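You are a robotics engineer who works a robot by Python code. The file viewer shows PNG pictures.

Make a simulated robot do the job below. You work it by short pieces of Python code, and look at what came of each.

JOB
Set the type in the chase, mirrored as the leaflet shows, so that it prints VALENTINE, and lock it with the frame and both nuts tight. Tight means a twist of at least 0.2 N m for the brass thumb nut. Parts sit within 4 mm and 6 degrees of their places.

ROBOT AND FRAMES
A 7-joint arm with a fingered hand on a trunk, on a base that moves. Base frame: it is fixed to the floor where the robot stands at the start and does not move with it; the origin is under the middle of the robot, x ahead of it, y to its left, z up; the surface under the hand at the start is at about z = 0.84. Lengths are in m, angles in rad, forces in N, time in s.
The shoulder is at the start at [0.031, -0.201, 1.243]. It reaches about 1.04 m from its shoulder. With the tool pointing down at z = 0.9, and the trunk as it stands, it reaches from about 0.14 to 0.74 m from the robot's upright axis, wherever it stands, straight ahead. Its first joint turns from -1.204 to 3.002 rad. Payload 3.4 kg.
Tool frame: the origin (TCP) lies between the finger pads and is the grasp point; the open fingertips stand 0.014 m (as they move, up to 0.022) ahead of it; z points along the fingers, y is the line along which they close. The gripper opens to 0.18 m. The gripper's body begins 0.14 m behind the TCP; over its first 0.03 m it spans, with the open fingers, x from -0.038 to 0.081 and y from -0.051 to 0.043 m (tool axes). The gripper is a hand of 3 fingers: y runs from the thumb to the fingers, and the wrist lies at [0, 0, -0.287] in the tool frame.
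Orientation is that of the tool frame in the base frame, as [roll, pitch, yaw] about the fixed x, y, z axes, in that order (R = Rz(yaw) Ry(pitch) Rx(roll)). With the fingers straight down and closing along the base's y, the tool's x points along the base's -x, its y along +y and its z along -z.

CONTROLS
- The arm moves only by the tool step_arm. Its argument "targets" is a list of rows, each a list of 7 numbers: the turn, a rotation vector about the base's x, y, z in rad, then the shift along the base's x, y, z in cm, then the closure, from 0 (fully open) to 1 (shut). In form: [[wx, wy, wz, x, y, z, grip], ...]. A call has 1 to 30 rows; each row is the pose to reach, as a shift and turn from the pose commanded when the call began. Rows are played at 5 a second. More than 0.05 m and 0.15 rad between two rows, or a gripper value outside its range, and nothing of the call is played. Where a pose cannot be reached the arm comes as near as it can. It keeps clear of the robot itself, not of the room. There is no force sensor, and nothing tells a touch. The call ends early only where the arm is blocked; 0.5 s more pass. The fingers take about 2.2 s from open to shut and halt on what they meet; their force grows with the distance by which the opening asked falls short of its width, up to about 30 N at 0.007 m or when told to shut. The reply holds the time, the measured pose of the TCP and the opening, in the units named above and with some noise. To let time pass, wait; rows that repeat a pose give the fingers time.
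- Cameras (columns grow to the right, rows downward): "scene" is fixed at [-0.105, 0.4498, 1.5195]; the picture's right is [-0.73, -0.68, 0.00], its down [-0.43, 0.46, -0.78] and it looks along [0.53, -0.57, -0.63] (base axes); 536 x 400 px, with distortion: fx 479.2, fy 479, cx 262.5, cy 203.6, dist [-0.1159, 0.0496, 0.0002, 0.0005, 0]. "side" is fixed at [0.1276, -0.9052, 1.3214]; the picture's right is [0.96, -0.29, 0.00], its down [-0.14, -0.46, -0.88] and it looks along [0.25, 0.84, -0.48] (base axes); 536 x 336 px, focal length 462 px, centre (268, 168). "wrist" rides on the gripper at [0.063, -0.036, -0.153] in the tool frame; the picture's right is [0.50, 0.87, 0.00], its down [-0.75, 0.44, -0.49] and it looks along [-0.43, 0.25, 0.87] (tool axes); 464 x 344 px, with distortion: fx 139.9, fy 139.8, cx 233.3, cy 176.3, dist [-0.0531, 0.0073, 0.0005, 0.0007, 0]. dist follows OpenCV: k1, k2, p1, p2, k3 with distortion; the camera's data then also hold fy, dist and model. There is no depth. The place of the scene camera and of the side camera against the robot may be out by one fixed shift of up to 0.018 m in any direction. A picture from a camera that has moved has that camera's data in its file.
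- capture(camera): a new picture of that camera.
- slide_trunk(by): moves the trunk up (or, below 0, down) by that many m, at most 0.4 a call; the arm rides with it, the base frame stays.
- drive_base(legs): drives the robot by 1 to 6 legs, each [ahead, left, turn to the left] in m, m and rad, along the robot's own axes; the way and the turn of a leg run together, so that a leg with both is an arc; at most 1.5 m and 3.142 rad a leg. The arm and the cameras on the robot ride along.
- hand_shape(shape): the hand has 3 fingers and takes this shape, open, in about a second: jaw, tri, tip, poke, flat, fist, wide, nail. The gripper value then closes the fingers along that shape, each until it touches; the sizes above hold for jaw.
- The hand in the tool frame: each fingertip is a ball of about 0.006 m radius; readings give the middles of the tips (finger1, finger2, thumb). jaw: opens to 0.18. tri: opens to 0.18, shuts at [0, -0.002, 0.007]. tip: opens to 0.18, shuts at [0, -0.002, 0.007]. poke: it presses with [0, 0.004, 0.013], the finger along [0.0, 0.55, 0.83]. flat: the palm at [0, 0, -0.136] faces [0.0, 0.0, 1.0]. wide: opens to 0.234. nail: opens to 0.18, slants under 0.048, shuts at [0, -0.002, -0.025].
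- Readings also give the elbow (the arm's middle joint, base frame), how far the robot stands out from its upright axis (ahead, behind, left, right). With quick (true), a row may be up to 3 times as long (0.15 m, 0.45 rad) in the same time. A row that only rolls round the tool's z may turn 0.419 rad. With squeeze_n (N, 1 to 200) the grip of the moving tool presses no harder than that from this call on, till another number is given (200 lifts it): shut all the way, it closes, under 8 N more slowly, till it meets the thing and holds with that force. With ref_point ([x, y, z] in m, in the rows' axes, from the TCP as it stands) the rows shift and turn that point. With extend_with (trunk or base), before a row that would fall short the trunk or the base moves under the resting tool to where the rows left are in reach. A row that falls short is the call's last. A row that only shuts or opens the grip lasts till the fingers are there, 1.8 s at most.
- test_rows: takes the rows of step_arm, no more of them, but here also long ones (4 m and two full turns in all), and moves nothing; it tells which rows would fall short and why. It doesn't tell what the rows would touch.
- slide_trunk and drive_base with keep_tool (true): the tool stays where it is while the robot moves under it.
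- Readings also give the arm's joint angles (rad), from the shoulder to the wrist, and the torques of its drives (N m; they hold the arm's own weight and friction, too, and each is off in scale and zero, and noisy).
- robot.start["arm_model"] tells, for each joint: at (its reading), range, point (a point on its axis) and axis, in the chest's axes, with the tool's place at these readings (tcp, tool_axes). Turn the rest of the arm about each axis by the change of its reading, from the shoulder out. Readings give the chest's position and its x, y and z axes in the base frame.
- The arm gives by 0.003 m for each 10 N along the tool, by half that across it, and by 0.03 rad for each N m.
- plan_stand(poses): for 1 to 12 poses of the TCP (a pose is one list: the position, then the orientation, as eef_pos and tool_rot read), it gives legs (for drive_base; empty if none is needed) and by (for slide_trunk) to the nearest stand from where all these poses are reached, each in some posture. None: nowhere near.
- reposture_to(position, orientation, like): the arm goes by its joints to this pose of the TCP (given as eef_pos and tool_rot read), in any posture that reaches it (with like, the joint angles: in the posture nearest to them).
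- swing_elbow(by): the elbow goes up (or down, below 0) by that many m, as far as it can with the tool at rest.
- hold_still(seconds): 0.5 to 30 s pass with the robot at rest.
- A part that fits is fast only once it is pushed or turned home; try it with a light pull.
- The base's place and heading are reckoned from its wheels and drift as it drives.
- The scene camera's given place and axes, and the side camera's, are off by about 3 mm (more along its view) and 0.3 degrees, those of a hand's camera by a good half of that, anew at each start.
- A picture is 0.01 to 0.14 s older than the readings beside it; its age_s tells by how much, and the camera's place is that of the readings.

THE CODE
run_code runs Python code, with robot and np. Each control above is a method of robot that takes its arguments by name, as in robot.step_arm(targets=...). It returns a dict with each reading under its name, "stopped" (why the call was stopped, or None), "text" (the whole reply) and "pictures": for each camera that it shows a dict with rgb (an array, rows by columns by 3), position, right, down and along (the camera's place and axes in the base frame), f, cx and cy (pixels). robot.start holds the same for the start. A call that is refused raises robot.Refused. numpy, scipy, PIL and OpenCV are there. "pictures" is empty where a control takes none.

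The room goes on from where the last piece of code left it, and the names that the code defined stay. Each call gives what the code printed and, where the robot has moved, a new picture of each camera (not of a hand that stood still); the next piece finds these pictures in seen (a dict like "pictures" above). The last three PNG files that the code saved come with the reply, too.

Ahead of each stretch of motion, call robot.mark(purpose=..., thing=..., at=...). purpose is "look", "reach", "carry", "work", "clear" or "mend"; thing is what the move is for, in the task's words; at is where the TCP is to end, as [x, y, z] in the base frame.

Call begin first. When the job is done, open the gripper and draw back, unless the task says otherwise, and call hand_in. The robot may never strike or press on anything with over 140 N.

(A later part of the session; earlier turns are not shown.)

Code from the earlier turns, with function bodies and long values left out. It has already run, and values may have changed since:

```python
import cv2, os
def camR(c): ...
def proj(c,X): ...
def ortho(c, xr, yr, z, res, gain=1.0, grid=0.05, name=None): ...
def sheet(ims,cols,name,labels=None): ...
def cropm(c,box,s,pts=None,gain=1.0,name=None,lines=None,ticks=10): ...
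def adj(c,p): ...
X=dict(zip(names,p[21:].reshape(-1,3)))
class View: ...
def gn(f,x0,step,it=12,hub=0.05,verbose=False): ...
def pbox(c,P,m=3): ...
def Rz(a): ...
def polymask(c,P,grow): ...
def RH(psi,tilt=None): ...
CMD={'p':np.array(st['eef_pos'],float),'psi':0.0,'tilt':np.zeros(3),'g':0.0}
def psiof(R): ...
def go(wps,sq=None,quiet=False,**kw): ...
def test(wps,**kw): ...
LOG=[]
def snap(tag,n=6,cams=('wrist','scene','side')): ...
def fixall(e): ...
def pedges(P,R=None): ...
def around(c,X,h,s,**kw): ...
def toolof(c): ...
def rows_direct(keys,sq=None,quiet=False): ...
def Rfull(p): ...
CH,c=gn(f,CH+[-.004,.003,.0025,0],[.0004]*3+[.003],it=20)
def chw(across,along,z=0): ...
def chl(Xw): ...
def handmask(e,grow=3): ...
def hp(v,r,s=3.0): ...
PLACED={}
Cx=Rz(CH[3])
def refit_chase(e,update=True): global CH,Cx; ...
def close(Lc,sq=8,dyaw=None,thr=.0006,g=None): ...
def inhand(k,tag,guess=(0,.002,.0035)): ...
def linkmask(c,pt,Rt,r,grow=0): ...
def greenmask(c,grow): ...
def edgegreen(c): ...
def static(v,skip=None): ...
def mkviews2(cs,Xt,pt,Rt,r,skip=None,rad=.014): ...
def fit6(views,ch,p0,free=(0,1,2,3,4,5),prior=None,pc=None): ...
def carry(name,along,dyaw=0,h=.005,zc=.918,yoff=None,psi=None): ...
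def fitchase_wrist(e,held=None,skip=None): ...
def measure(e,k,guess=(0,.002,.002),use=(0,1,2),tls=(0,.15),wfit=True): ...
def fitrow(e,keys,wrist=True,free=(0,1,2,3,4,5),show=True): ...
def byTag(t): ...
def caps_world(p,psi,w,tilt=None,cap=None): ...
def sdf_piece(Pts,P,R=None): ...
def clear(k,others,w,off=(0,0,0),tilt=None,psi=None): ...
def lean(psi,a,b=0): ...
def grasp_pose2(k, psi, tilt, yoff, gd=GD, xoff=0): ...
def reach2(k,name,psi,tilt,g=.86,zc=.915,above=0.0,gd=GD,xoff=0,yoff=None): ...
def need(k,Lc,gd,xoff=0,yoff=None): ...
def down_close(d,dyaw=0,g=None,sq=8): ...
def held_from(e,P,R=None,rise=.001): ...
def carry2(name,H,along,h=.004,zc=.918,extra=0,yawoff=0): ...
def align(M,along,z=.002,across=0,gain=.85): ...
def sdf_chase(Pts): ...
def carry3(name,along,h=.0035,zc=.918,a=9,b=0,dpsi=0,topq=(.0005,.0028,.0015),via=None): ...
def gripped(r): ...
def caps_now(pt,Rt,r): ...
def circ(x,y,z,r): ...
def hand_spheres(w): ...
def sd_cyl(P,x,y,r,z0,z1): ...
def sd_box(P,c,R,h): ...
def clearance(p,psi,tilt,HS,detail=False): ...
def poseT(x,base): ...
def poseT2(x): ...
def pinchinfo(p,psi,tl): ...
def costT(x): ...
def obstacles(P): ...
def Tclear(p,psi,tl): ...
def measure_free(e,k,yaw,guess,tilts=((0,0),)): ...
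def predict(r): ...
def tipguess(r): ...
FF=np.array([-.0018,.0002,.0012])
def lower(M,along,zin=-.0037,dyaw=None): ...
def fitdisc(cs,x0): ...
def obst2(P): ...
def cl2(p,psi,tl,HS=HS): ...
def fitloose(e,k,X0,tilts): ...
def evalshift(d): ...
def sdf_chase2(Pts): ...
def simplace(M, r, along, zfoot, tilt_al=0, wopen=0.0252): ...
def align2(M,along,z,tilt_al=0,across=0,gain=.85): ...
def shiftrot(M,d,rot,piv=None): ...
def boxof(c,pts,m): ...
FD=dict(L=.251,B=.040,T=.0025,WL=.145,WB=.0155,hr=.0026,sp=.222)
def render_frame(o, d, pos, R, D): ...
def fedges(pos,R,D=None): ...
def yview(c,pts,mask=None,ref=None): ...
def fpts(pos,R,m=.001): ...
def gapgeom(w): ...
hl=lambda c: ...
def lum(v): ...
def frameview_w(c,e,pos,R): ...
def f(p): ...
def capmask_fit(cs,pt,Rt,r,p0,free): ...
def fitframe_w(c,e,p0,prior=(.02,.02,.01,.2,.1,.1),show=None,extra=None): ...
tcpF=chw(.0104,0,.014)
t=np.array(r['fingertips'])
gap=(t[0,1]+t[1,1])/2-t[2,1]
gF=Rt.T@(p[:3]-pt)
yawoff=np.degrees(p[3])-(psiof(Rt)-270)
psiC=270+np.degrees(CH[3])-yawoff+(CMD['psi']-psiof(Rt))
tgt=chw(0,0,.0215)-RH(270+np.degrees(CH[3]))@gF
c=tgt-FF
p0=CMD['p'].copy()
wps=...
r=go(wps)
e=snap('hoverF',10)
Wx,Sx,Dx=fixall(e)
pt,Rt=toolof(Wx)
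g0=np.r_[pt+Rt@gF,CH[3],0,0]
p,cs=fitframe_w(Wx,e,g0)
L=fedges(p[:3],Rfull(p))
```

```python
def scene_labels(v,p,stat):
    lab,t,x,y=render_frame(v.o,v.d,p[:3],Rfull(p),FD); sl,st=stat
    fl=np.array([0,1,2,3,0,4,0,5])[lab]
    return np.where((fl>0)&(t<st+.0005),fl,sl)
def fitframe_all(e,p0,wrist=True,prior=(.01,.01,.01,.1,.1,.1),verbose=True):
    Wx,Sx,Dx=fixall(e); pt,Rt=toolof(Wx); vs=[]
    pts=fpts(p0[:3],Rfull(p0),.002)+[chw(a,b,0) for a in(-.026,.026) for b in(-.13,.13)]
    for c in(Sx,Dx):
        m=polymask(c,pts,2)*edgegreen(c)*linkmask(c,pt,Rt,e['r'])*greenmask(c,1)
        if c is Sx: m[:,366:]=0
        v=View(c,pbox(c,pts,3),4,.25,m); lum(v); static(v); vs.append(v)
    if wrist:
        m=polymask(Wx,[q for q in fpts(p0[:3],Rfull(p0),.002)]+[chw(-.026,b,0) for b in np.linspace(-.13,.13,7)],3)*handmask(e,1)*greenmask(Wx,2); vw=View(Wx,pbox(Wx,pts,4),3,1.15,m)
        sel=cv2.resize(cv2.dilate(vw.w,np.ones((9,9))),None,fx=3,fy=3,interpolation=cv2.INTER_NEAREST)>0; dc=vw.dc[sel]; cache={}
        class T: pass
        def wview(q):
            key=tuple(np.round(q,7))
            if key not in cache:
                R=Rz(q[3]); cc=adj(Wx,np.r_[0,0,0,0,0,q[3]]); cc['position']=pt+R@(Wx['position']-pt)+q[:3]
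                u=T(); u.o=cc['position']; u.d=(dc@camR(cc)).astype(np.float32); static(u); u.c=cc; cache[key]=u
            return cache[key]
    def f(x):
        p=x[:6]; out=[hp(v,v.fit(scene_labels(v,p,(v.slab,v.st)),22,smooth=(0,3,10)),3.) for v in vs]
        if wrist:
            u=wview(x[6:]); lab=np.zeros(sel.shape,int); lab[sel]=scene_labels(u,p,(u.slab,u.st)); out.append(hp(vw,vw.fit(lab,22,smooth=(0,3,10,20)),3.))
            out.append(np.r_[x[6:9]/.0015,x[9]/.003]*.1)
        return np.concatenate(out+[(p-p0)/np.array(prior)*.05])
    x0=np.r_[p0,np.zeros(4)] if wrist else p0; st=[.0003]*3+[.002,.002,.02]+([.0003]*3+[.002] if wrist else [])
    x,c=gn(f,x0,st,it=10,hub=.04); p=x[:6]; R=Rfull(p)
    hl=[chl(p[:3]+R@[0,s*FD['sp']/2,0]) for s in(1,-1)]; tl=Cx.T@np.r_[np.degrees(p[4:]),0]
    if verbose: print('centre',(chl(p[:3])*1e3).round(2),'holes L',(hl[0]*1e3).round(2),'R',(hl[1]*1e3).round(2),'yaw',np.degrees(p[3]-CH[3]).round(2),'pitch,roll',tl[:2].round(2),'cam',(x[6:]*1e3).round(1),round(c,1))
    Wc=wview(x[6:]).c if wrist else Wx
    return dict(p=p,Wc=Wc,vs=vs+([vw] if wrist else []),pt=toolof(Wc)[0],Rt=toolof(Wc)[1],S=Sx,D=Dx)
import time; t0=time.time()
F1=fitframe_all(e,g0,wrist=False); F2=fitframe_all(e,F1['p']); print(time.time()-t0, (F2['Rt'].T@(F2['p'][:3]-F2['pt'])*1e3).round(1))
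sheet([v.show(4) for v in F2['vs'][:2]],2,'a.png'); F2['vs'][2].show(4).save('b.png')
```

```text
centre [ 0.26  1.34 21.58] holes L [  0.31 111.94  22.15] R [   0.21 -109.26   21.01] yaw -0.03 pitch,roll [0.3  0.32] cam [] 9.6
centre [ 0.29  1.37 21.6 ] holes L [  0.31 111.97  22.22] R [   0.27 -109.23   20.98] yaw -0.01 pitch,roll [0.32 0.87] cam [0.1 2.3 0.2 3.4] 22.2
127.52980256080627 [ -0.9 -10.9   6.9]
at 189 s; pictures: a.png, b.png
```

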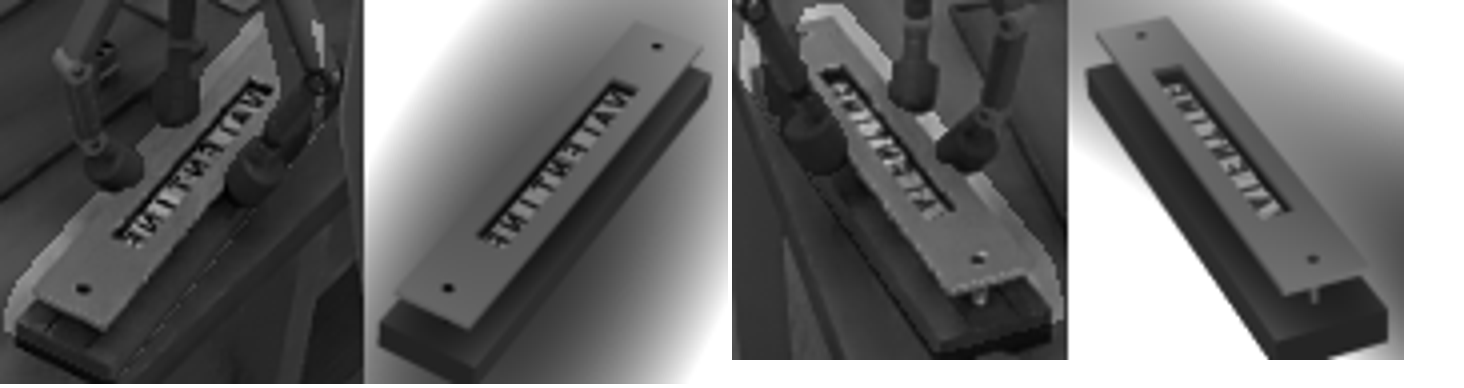

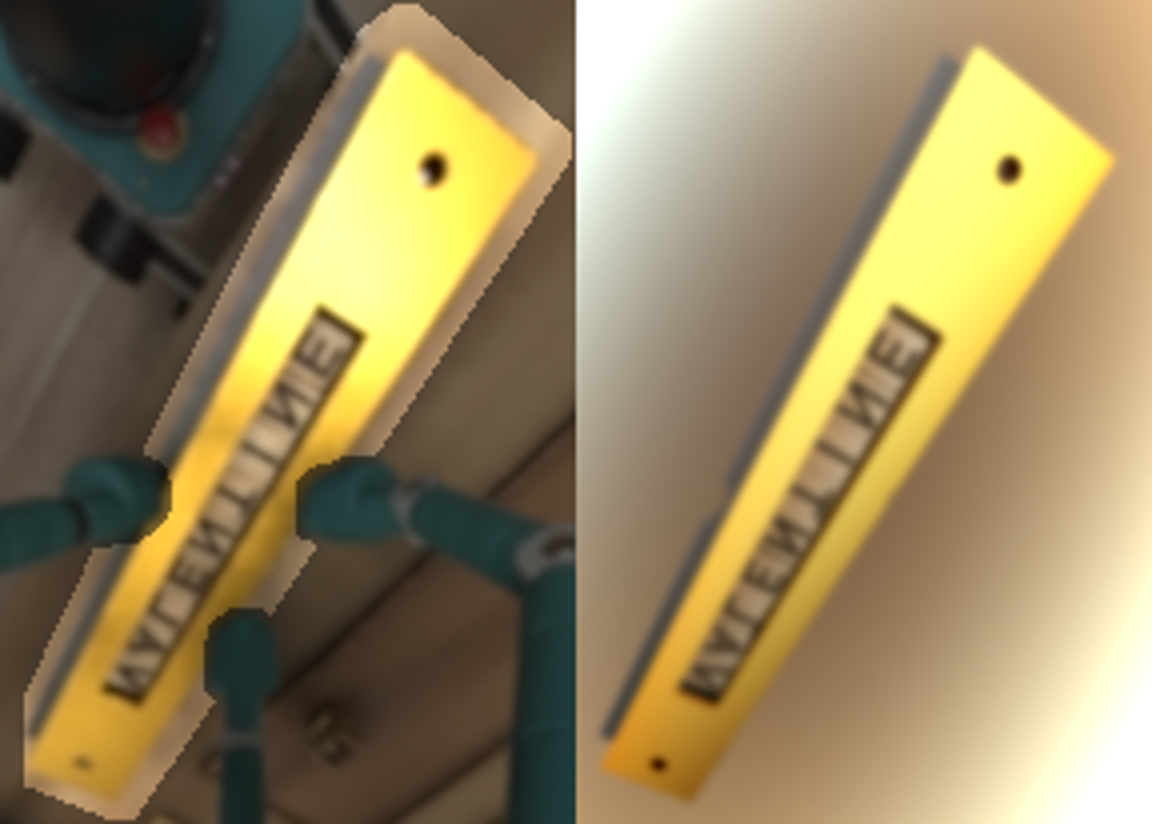

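```python
p0=CMD['p'].copy(); d=Cx@[-.0002,-.0015,-.0042]
r=rows_direct([dict(p=p0+d*[.6,.6,.25]),dict(p=p0+d*[1,1,.65]),dict(p=p0+d)]); print(r['fingertips'])
e=snap('hoverF2',8); g0=F2['p'].copy(); g0[:3]+=d
F1=fitframe_all(e,g0,wrist=False)
Wx=fixall(e)[0]
sheet([cropm(Wx,(225,45,305,135),7,gain=1.0),cropm(Wx,(175,160,245,230),9,gain=1.3)],2,'a.png')
```

```text
t 190.0 stopped None pos [0.2833, -0.1674, 0.881] err mm [-1.2  1.2  1.4] rot err deg [-0.11  0.37 -0.09] w 0.0512 q [1.576, 1.019, -1.798, 2.403, -1.766, 1.421, -1.88]
[[0.0242, 0.013, 0.0065], [-0.0244, 0.0141, 0.0056], [0.0, -0.0339, 0.0073]]
centre [ 0.87  0.39 17.38] holes L [  0.82 110.99  18.08] R [   0.91 -110.2    16.68] yaw 0.02 pitch,roll [ 0.36 -0.28] cam [] 10.6
at 190 s; pictures: scene, wrist, side, a.png
```

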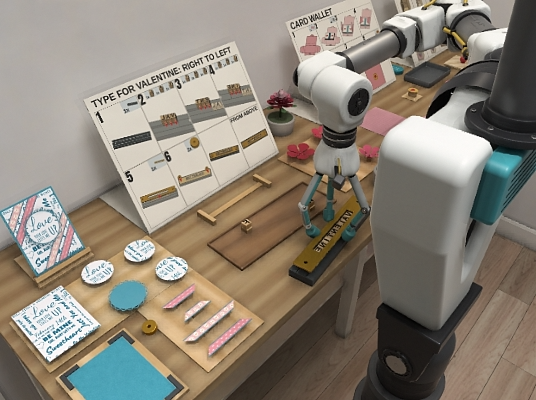

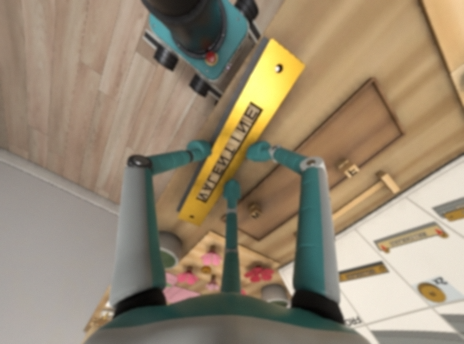

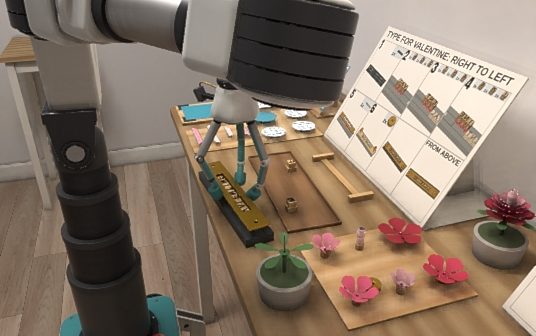

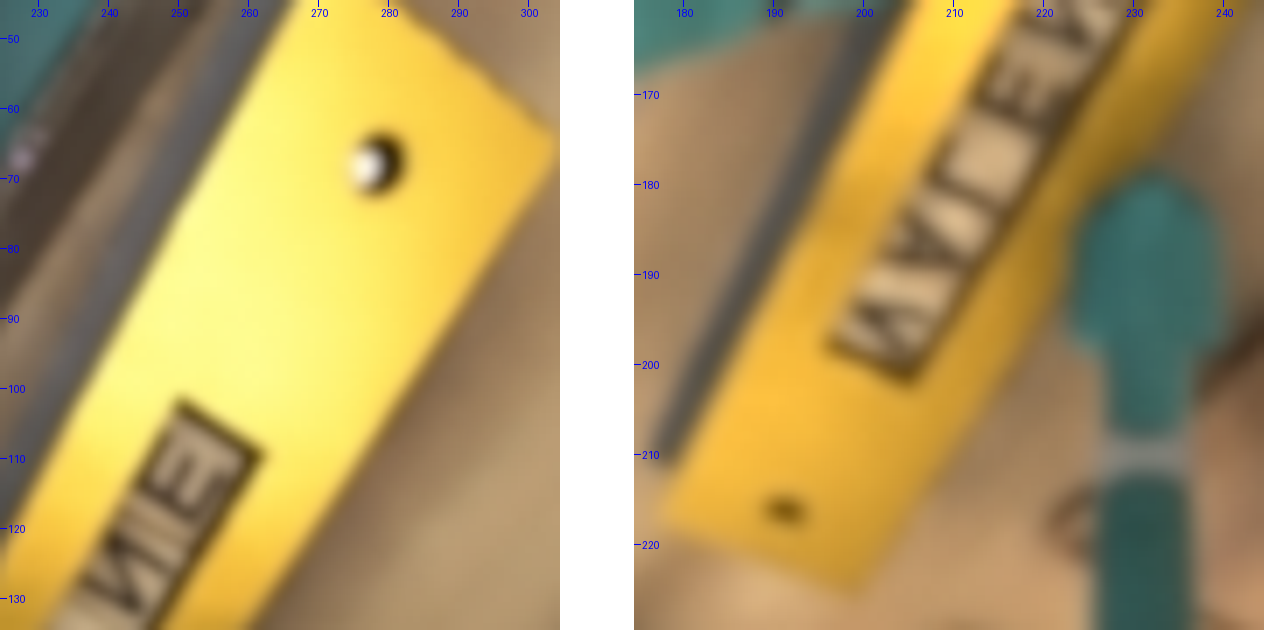

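```python
F2=fitframe_all(e,F1['p']); print((F2['Rt'].T@(F2['p'][:3]-F2['pt'])*1e3).round(1))
Wc=F2['Wc']; L=fedges(F2['p'][:3],Rfull(F2['p']))+[pedges(P)[0] for P in PLACED.values()]+[[chw(.002*np.cos(t),s*.1106+.002*np.sin(t),.0114) for t in np.linspace(0,6.3,13)] for s in(1,-1)]
sheet([cropm(Wc,(235,55,295,125),10,gain=1.0,lines=L),cropm(Wc,(180,165,240,225),11,gain=1.3,lines=L)],2,'a.png')
sheet([around(F2['S'],chw(0,.09,.015),18,18,gain=1.5,lines=L),around(F2['D'],chw(0,-.09,.015),18,18,gain=1.4,lines=L)],2,'b.png')
```

```text
centre [ 1.04  0.37 17.29] holes L [  1.07 110.97  17.91] R [   1.   -110.23   16.66] yaw -0.02 pitch,roll [0.32 0.41] cam [-0.3  0.8 -1.3  3.3] 24.2
[ -0.8 -10.9   6.9]
at 190 s; pictures: a.png, b.png
```

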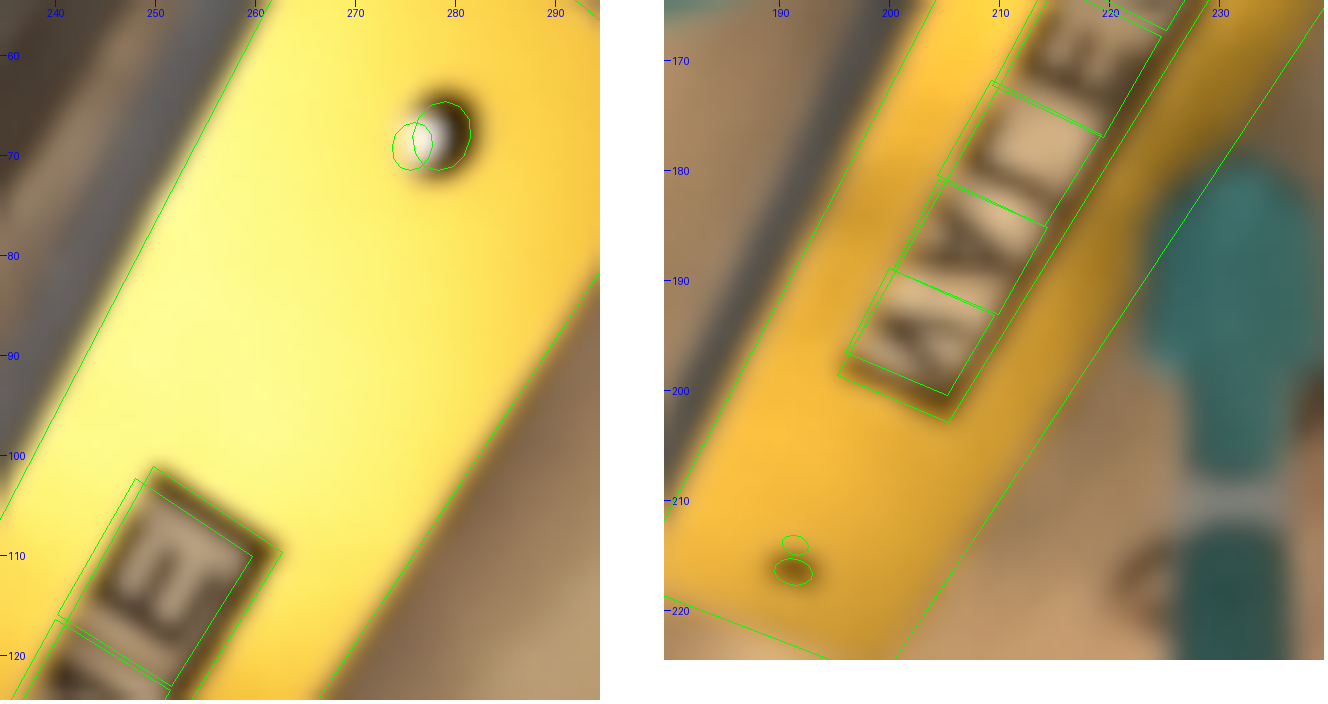

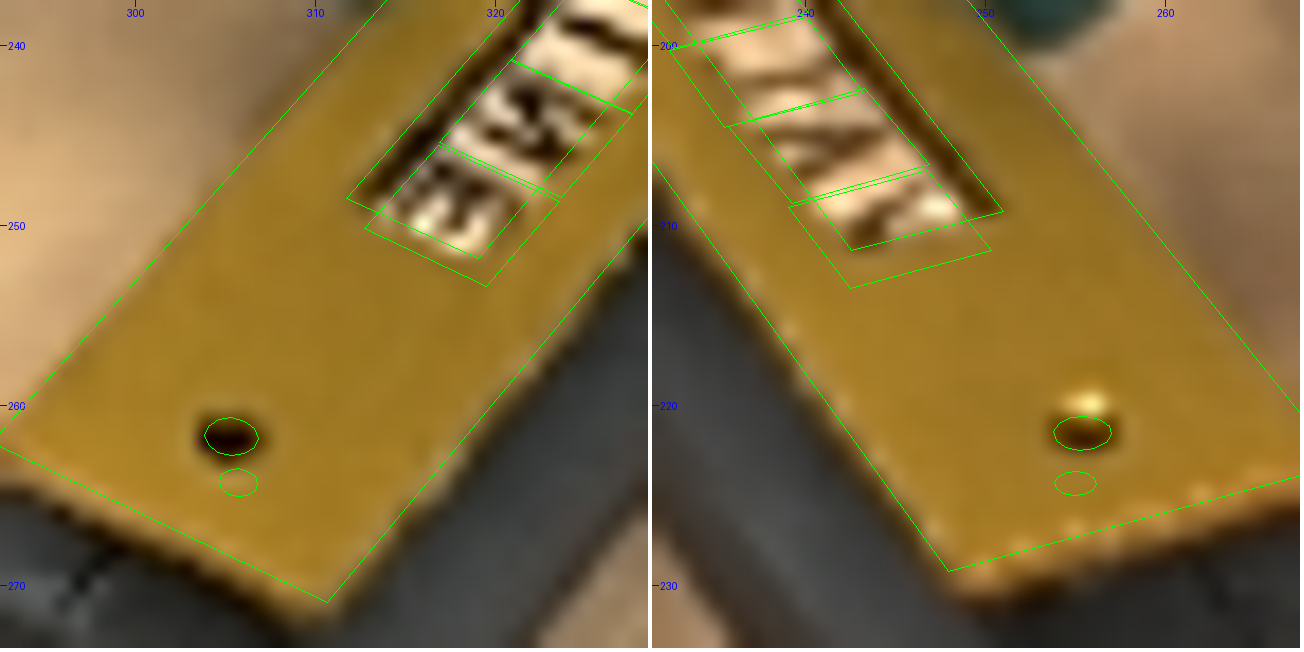

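```python
p0=CMD['p'].copy(); d=Cx@[-.0008,-.0004,0]
r=rows_direct([dict(p=p0+d+[0,0,-.0004]),dict(p=p0+d+[0,0,-.0014]),dict(p=p0+d+[0,0,-.0028]),dict(p=p0+d+[0,0,-.0042])]); print(r['fingertips'])
e=snap('inF',8); g0=F2['p'].copy(); g0[:3]+=d+[0,0,-.0042]
F1=fitframe_all(e,g0,wrist=False)
Wx=fixall(e)[0]
sheet([cropm(Wx,(225,45,305,135),7,gain=1.0),cropm(Wx,(175,160,245,230),9,gain=1.3)],2,'a.png')
sheet([around(F1['S'],chw(0,.05,.015),40,8,gain=1.5),around(F1['D'],chw(0,-.04,.015),40,8,gain=1.4)],2,'b.png')
```

```text
t 191.1 stopped None pos [0.2822, -0.1695, 0.8774] err mm [-1.5 -0.4  2. ] rot err deg [-0.11  0.37 -0.09] w 0.0512 q [1.567, 1.025, -1.803, 2.405, -1.778, 1.415, -1.88]
[[0.0242, 0.013, 0.0065], [-0.0244, 0.0141, 0.0056], [0.0, -0.0339, 0.0073]]
centre [-0.78 -0.47 13.54] holes L [ -1.02 110.13  14.03] R [  -0.54 -111.07   13.04] yaw 0.12 pitch,roll [ 0.26 -0.28] cam [] 11.2
at 191 s; pictures: scene, wrist, side, a.png, b.png
```

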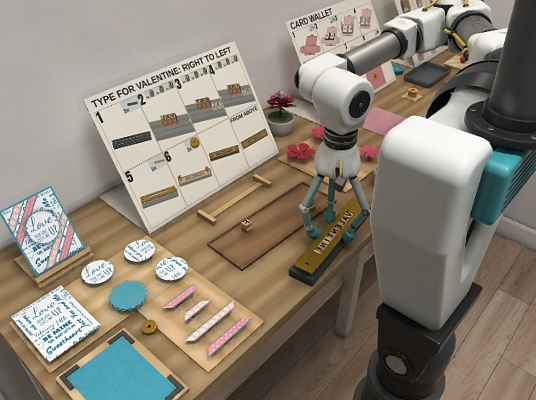

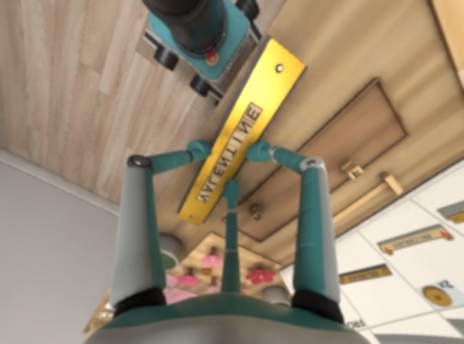

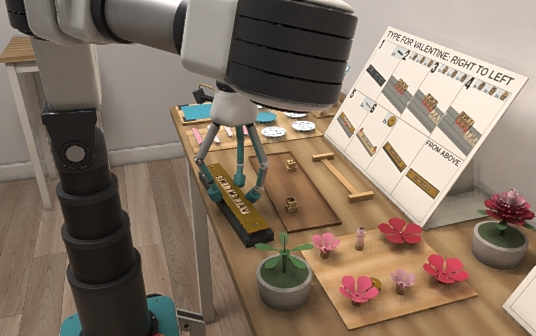

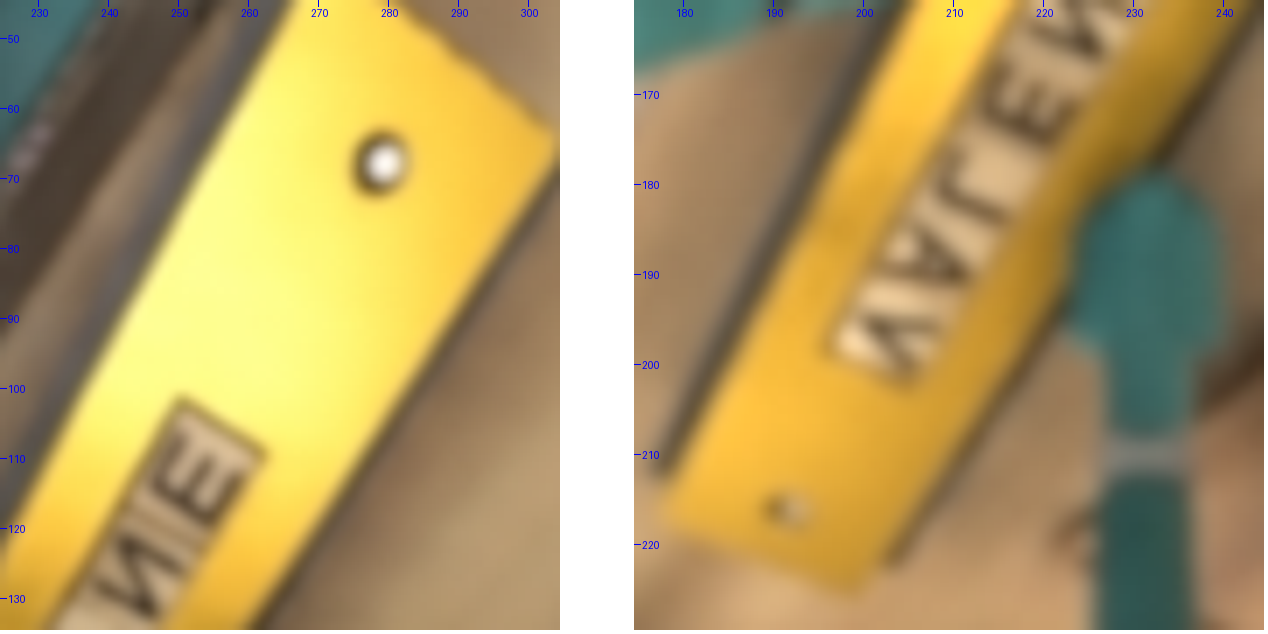

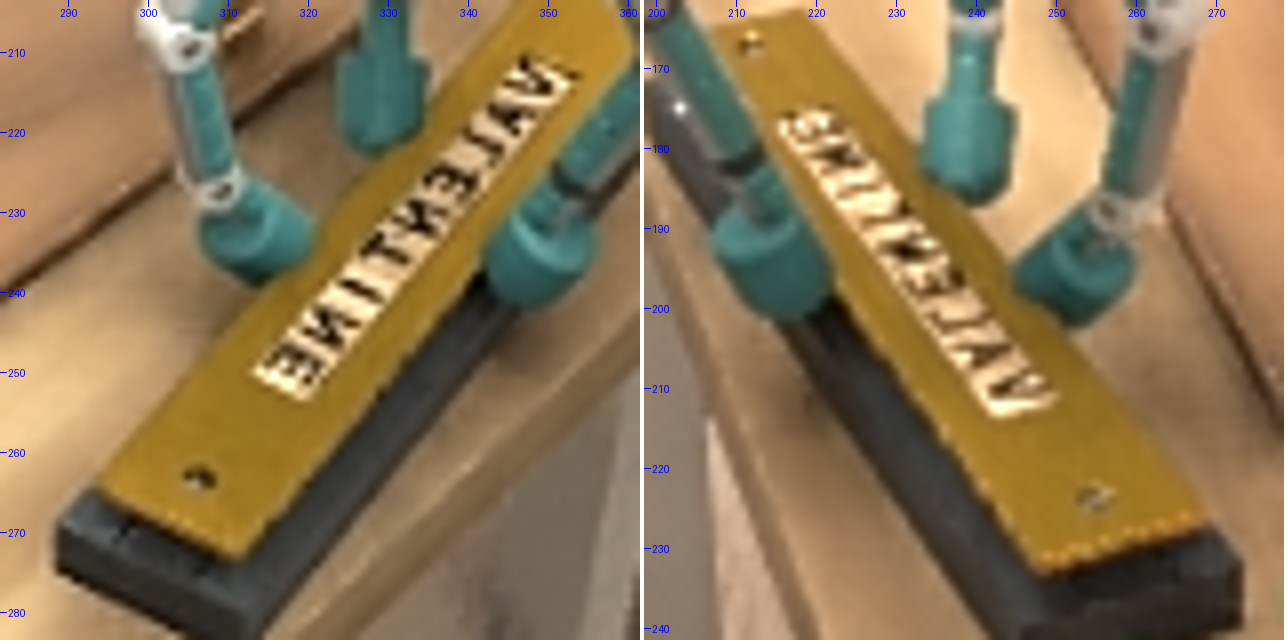

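```python
p0=CMD['p'].copy(); d=Cx@[.0005,.0003,0]
r=rows_direct([dict(p=p0+d*.6+[0,0,-.001]),dict(p=p0+d+[0,0,-.0025]),dict(p=p0+d+[0,0,-.004]),dict(p=p0+d+[0,0,-.005])]); print(r['fingertips'])
robot.mark(purpose='clear',thing='frame',at=r['eef_pos'])
r=rows_direct([dict(g=1-.066/.18)]); print(r['fingertips'])
e=snap('relF',8); g0=np.r_[chw(0,0,.0045),CH[3],0,0]
F1=fitframe_all(e,g0,wrist=False)
Wx=fixall(e)[0]
cropm(Wx,(160,20,330,240),4,name='a.png',gain=1.0)
sheet([around(F1['S'],chw(0,.05,.015),40,8,gain=1.5),around(F1['D'],chw(0,-.04,.015),40,8,gain=1.4)],2,'b.png')
```

```text
t 192.0 stopped None pos [0.2822, -0.1675, 0.8717] err mm [-2.   1.3  1.3] rot err deg [-0.11  0.37 -0.09] w 0.0512 q [1.557, 1.018, -1.806, 2.402, -1.792, 1.41, -1.876]
[[0.0242, 0.013, 0.0065], [-0.0244, 0.0141, 0.0056], [0.0, -0.0339, 0.0073]]
t 193.6 stopped None pos [0.2821, -0.1677, 0.8718] err mm [-2.1  1.1  1.4] rot err deg [-0.11  0.37 -0.09] w 0.0662 q [1.557, 1.018, -1.806, 2.402, -1.792, 1.41, -1.876]
[[0.0348, 0.0202, 0.0067], [-0.0332, 0.0187, 0.007], [-0.0004, -0.0386, 0.0065]]
centre [-0.14  0.66  3.15] holes L [ -0.43 111.26   3.44] R [   0.16 -109.94    2.87] yaw 0.15 pitch,roll [ 0.15 -0.42] cam [] 11.3
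at 194 s; pictures: scene, wrist, side, a.png, b.png
```

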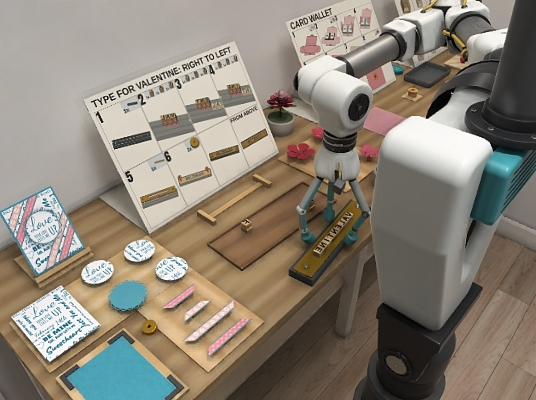

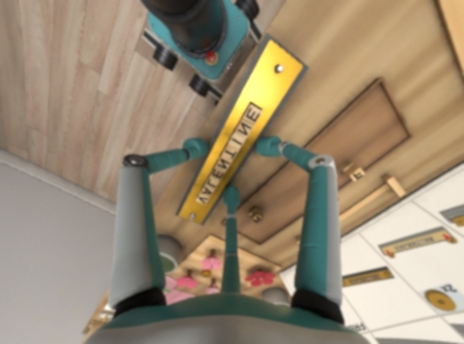

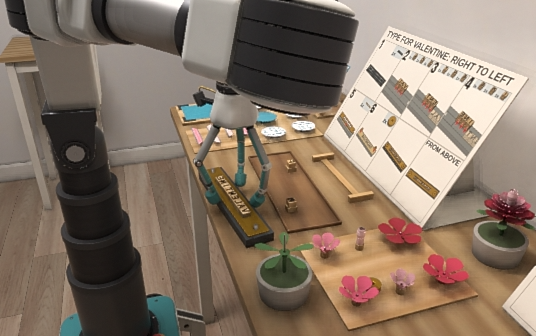

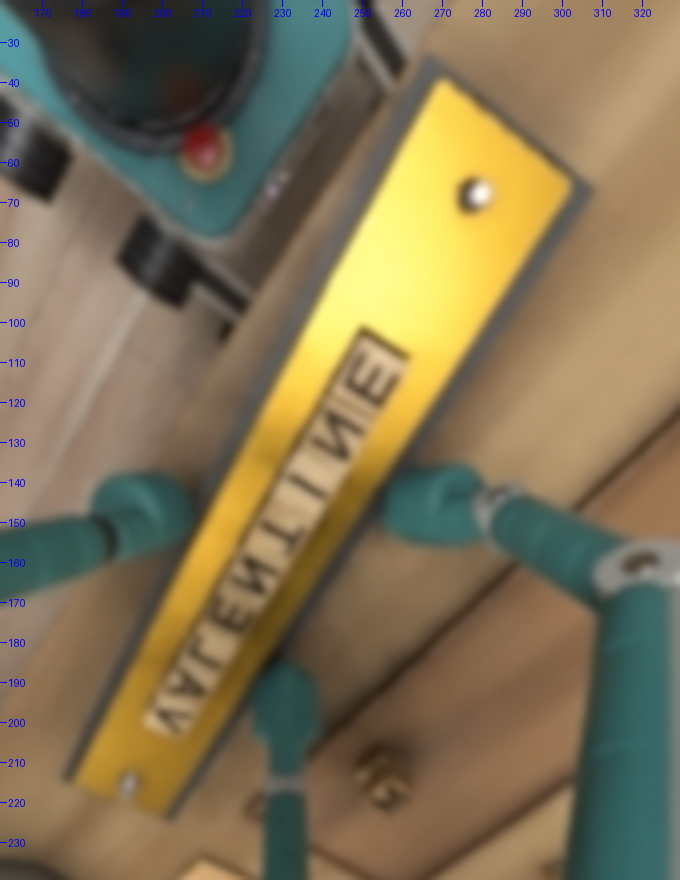

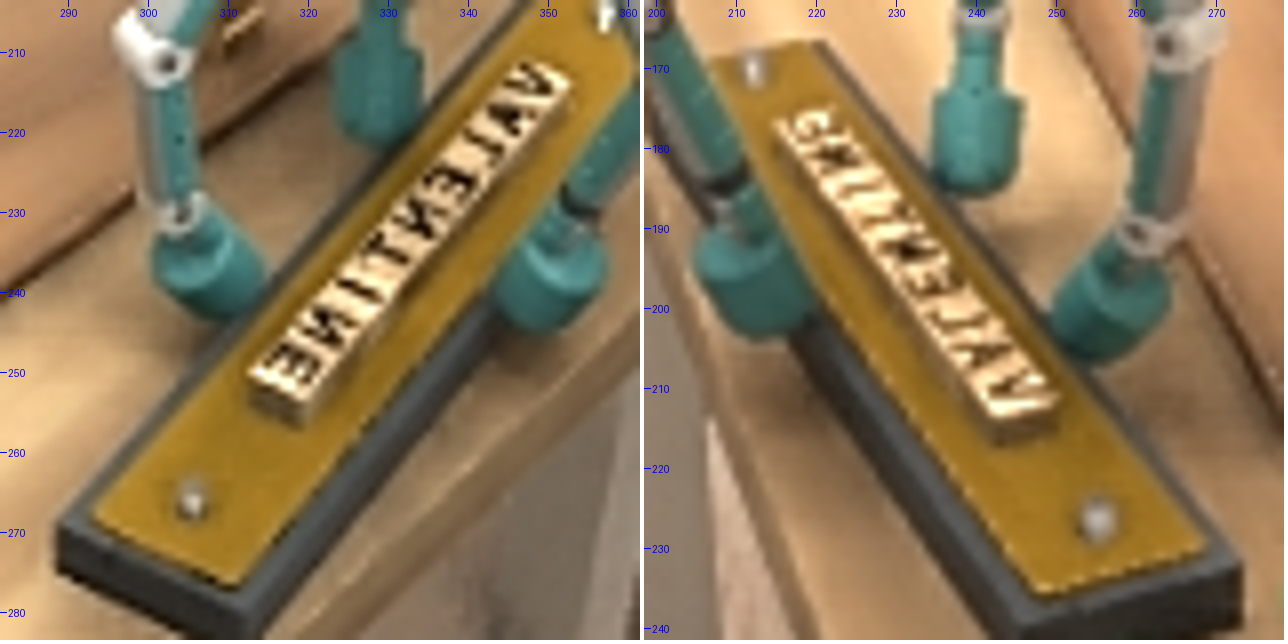

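```python
FRAME=F1['p'].copy()
eI=[x for x in LOG if x['tag']=='overI'][-1]; WI=fixall(eI)[0]; Wx,Sx,Dx=fixall(e)
ims=[ortho(Sx,(.29,.45),(.14,.30),.845,.00025,gain=1.2,grid=.02),ortho(WI,(.29,.45),(.14,.30),.845,.00025,gain=1.1,grid=.02)]
sheet(ims,2,'a.png')
sheet([around(Sx,X['nL'],32,10,gain=1.2),around(WI,X['nL'],40,8,gain=1.1),around(Dx,X['nL'],24,13,gain=1.2)],3,'b.png')
```

```text
at 194 s; pictures: a.png, b.png
```

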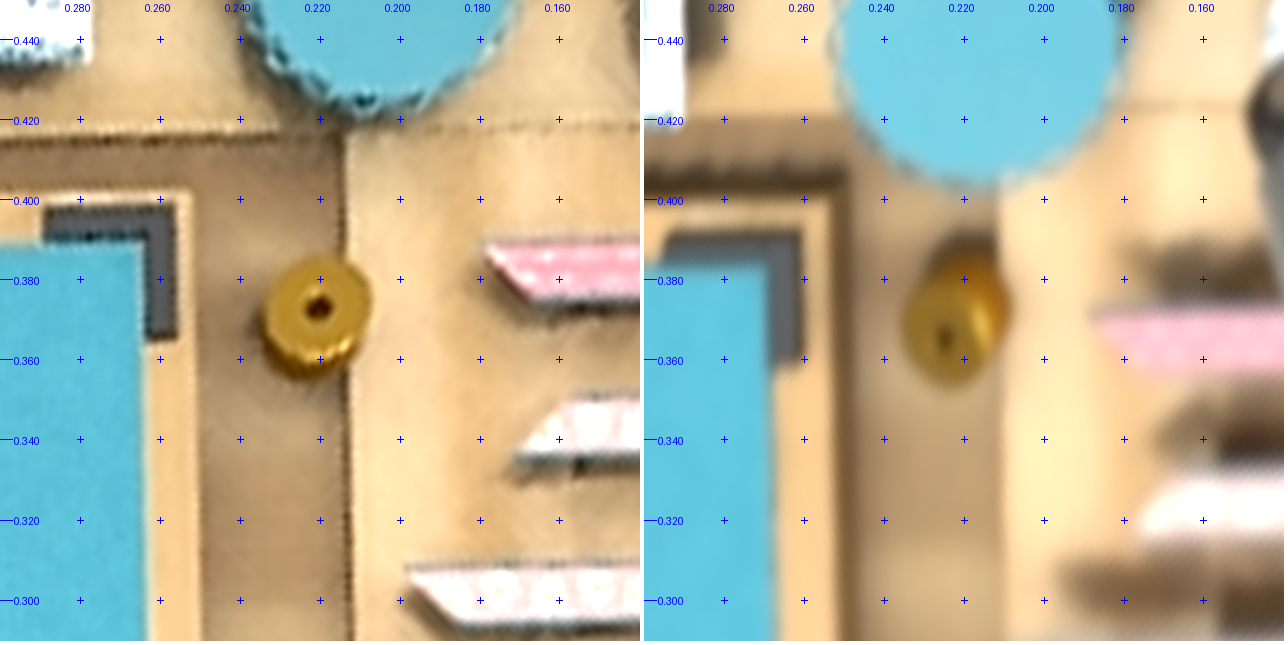

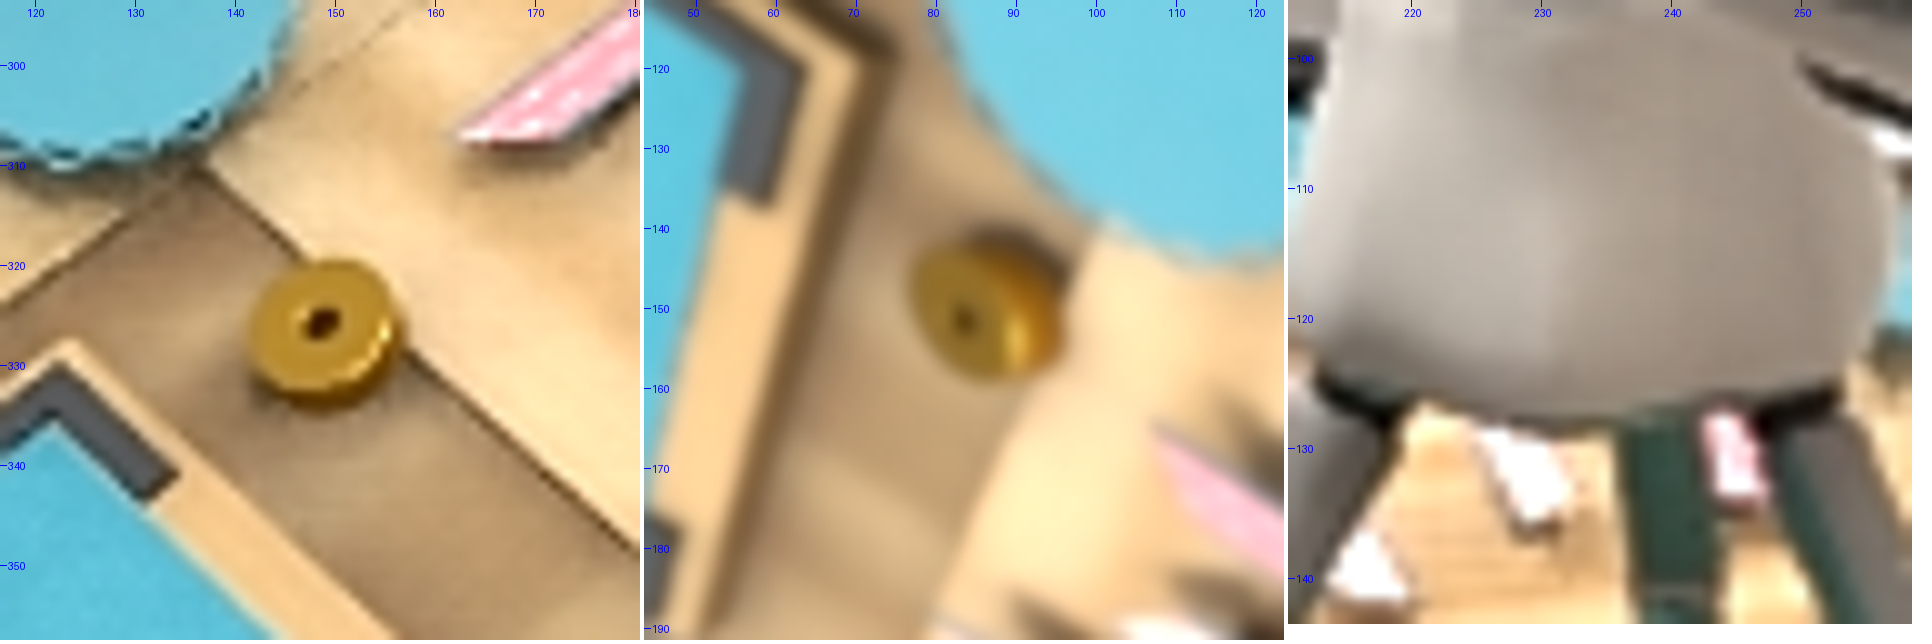

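```python
best=[]
for e_ in LOG:
    if 'wrist' not in e_ or 'fingertips' not in e_['r']: continue
    try: w_=fixall(e_)[0]
    except Exception as ex: continue
    for nm in('nL','nR'):
        q=X[nm]-w_['position']; 
        if q@w_['along']<.05: continue
        uv=proj(w_,X[nm])
        if 8<uv[0]<456 and 8<uv[1]<336 and handmask(e_,4)[int(uv[1]),int(uv[0])]: best.append((nm,round(np.linalg.norm(q),3),e_['tag'],uv.round()))
for nm in('nL','nR'): print(sorted([b for b in best if b[0]==nm],key=lambda b:b[1])[:8])
tags=[b[2] for b in sorted([b for b in best if b[0]=='nR'],key=lambda b:b[1])]
def byt(t): return [x for x in LOG if x['tag']==t][-1]
eR=byt('overF'); _,SR,DR=fixall(eR)
sheet([around(DR,X['nR'],45,7,gain=1.1),around(fixall(byt('overN'))[1],X['nR'],35,9,gain=1.2),around(fixall(byt(tags[0]))[0],X['nR'],45,7,gain=1.1)],3,'a.png')
sheet([around(fixall(byt(t))[0],X['nR'],40,6,gain=1.1) for t in tags[1:7]],3,'b.png',labels=tags[1:7])
```

```text
[('nL', np.float64(0.226), 'gripL', array([75., 76.])), ('nL', np.float64(0.23), 'overL', array([85., 73.])), ('nL', np.float64(0.291), 'overI', array([ 84., 152.])), ('nL', np.float64(0.306), 'gripV', array([ 74., 178.])), ('nL', np.float64(0.308), 'atV', array([ 75., 177.])), ('nL', np.float64(0.321), 'overE', array([ 77., 194.])), ('nL', np.float64(0.33), 'aboveV', array([ 99., 165.])), ('nL', np.float64(0.341), 'overSpot', array([240., 258.]))]
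[('nR', np.float64(0.274), 'gripT', array([344., 258.])), ('nR', np.float64(0.279), 'overT2', array([334., 252.])), ('nR', np.float64(0.337), 'hoverV', array([390., 173.])), ('nR', np.float64(0.353), 'relV', array([366., 177.])), ('nR', np.float64(0.353), 'hoverA', array([393., 183.])), ('nR', np.float64(0.356), 'inV', array([365., 177.])), ('nR', np.float64(0.356), 'inA', array([381., 168.])), ('nR', np.float64(0.356), 'relA', array([381., 168.]))]
at 194 s; pictures: a.png, b.png
```

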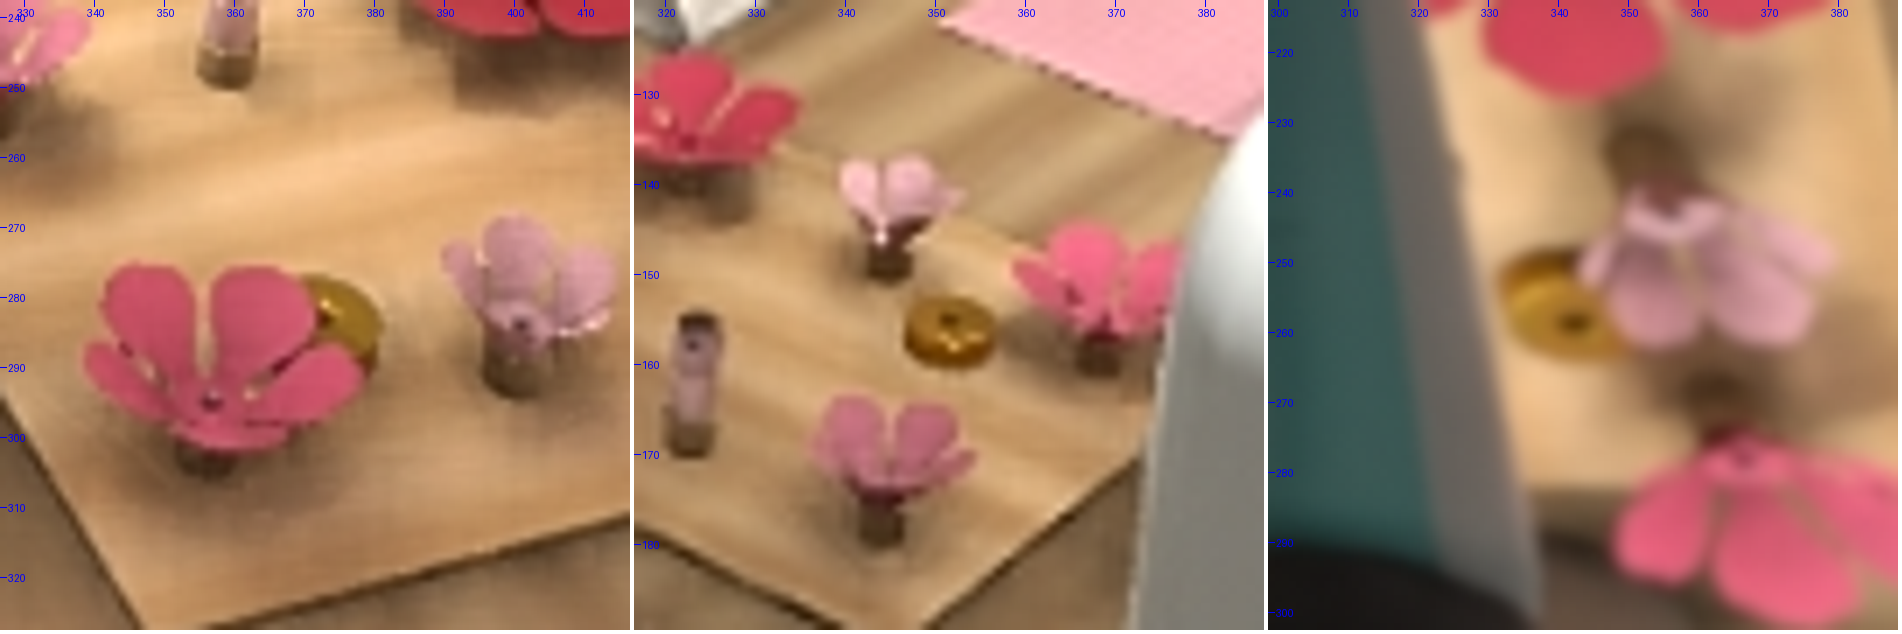

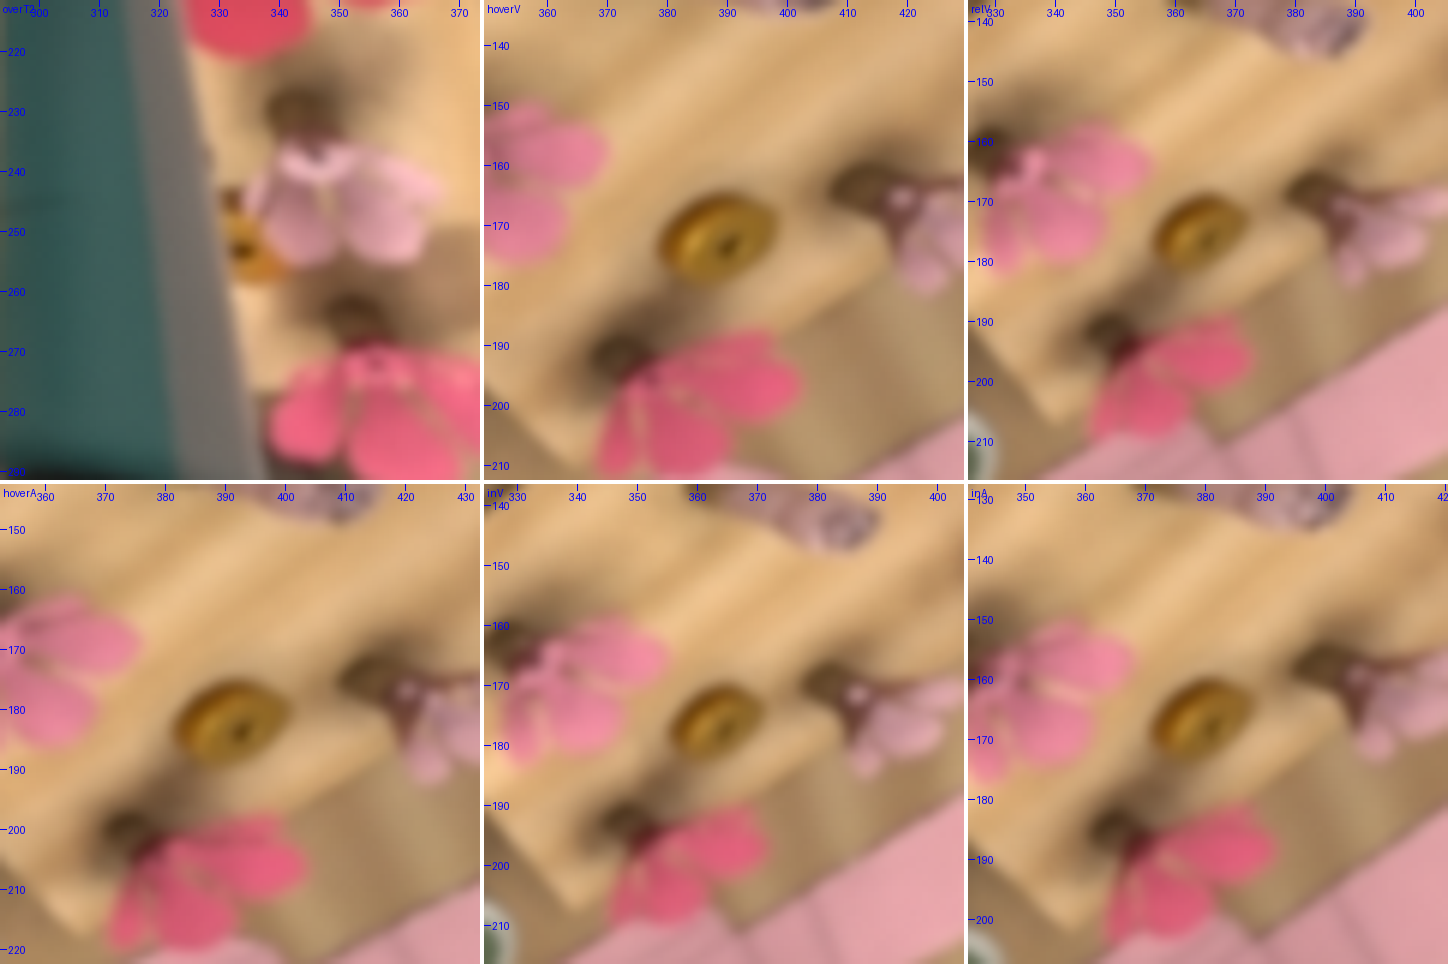

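```python
eL=byt('overL'); WL_=fixall(eL)[0]; eO=byt('overF'); _,SO,DO=fixall(eO)
sheet([cropm(SO,(110,280,200,350),9,gain=1.15),cropm(WL_,(30,15,160,140),6,gain=1.1)],2,'a.png')
sheet([cropm(WI,(40,90,170,215),6,gain=1.1),cropm(DO,(205,105,285,150),10,gain=1.1)],2,'b.png')
```

```text
at 194 s; pictures: a.png, b.png
```

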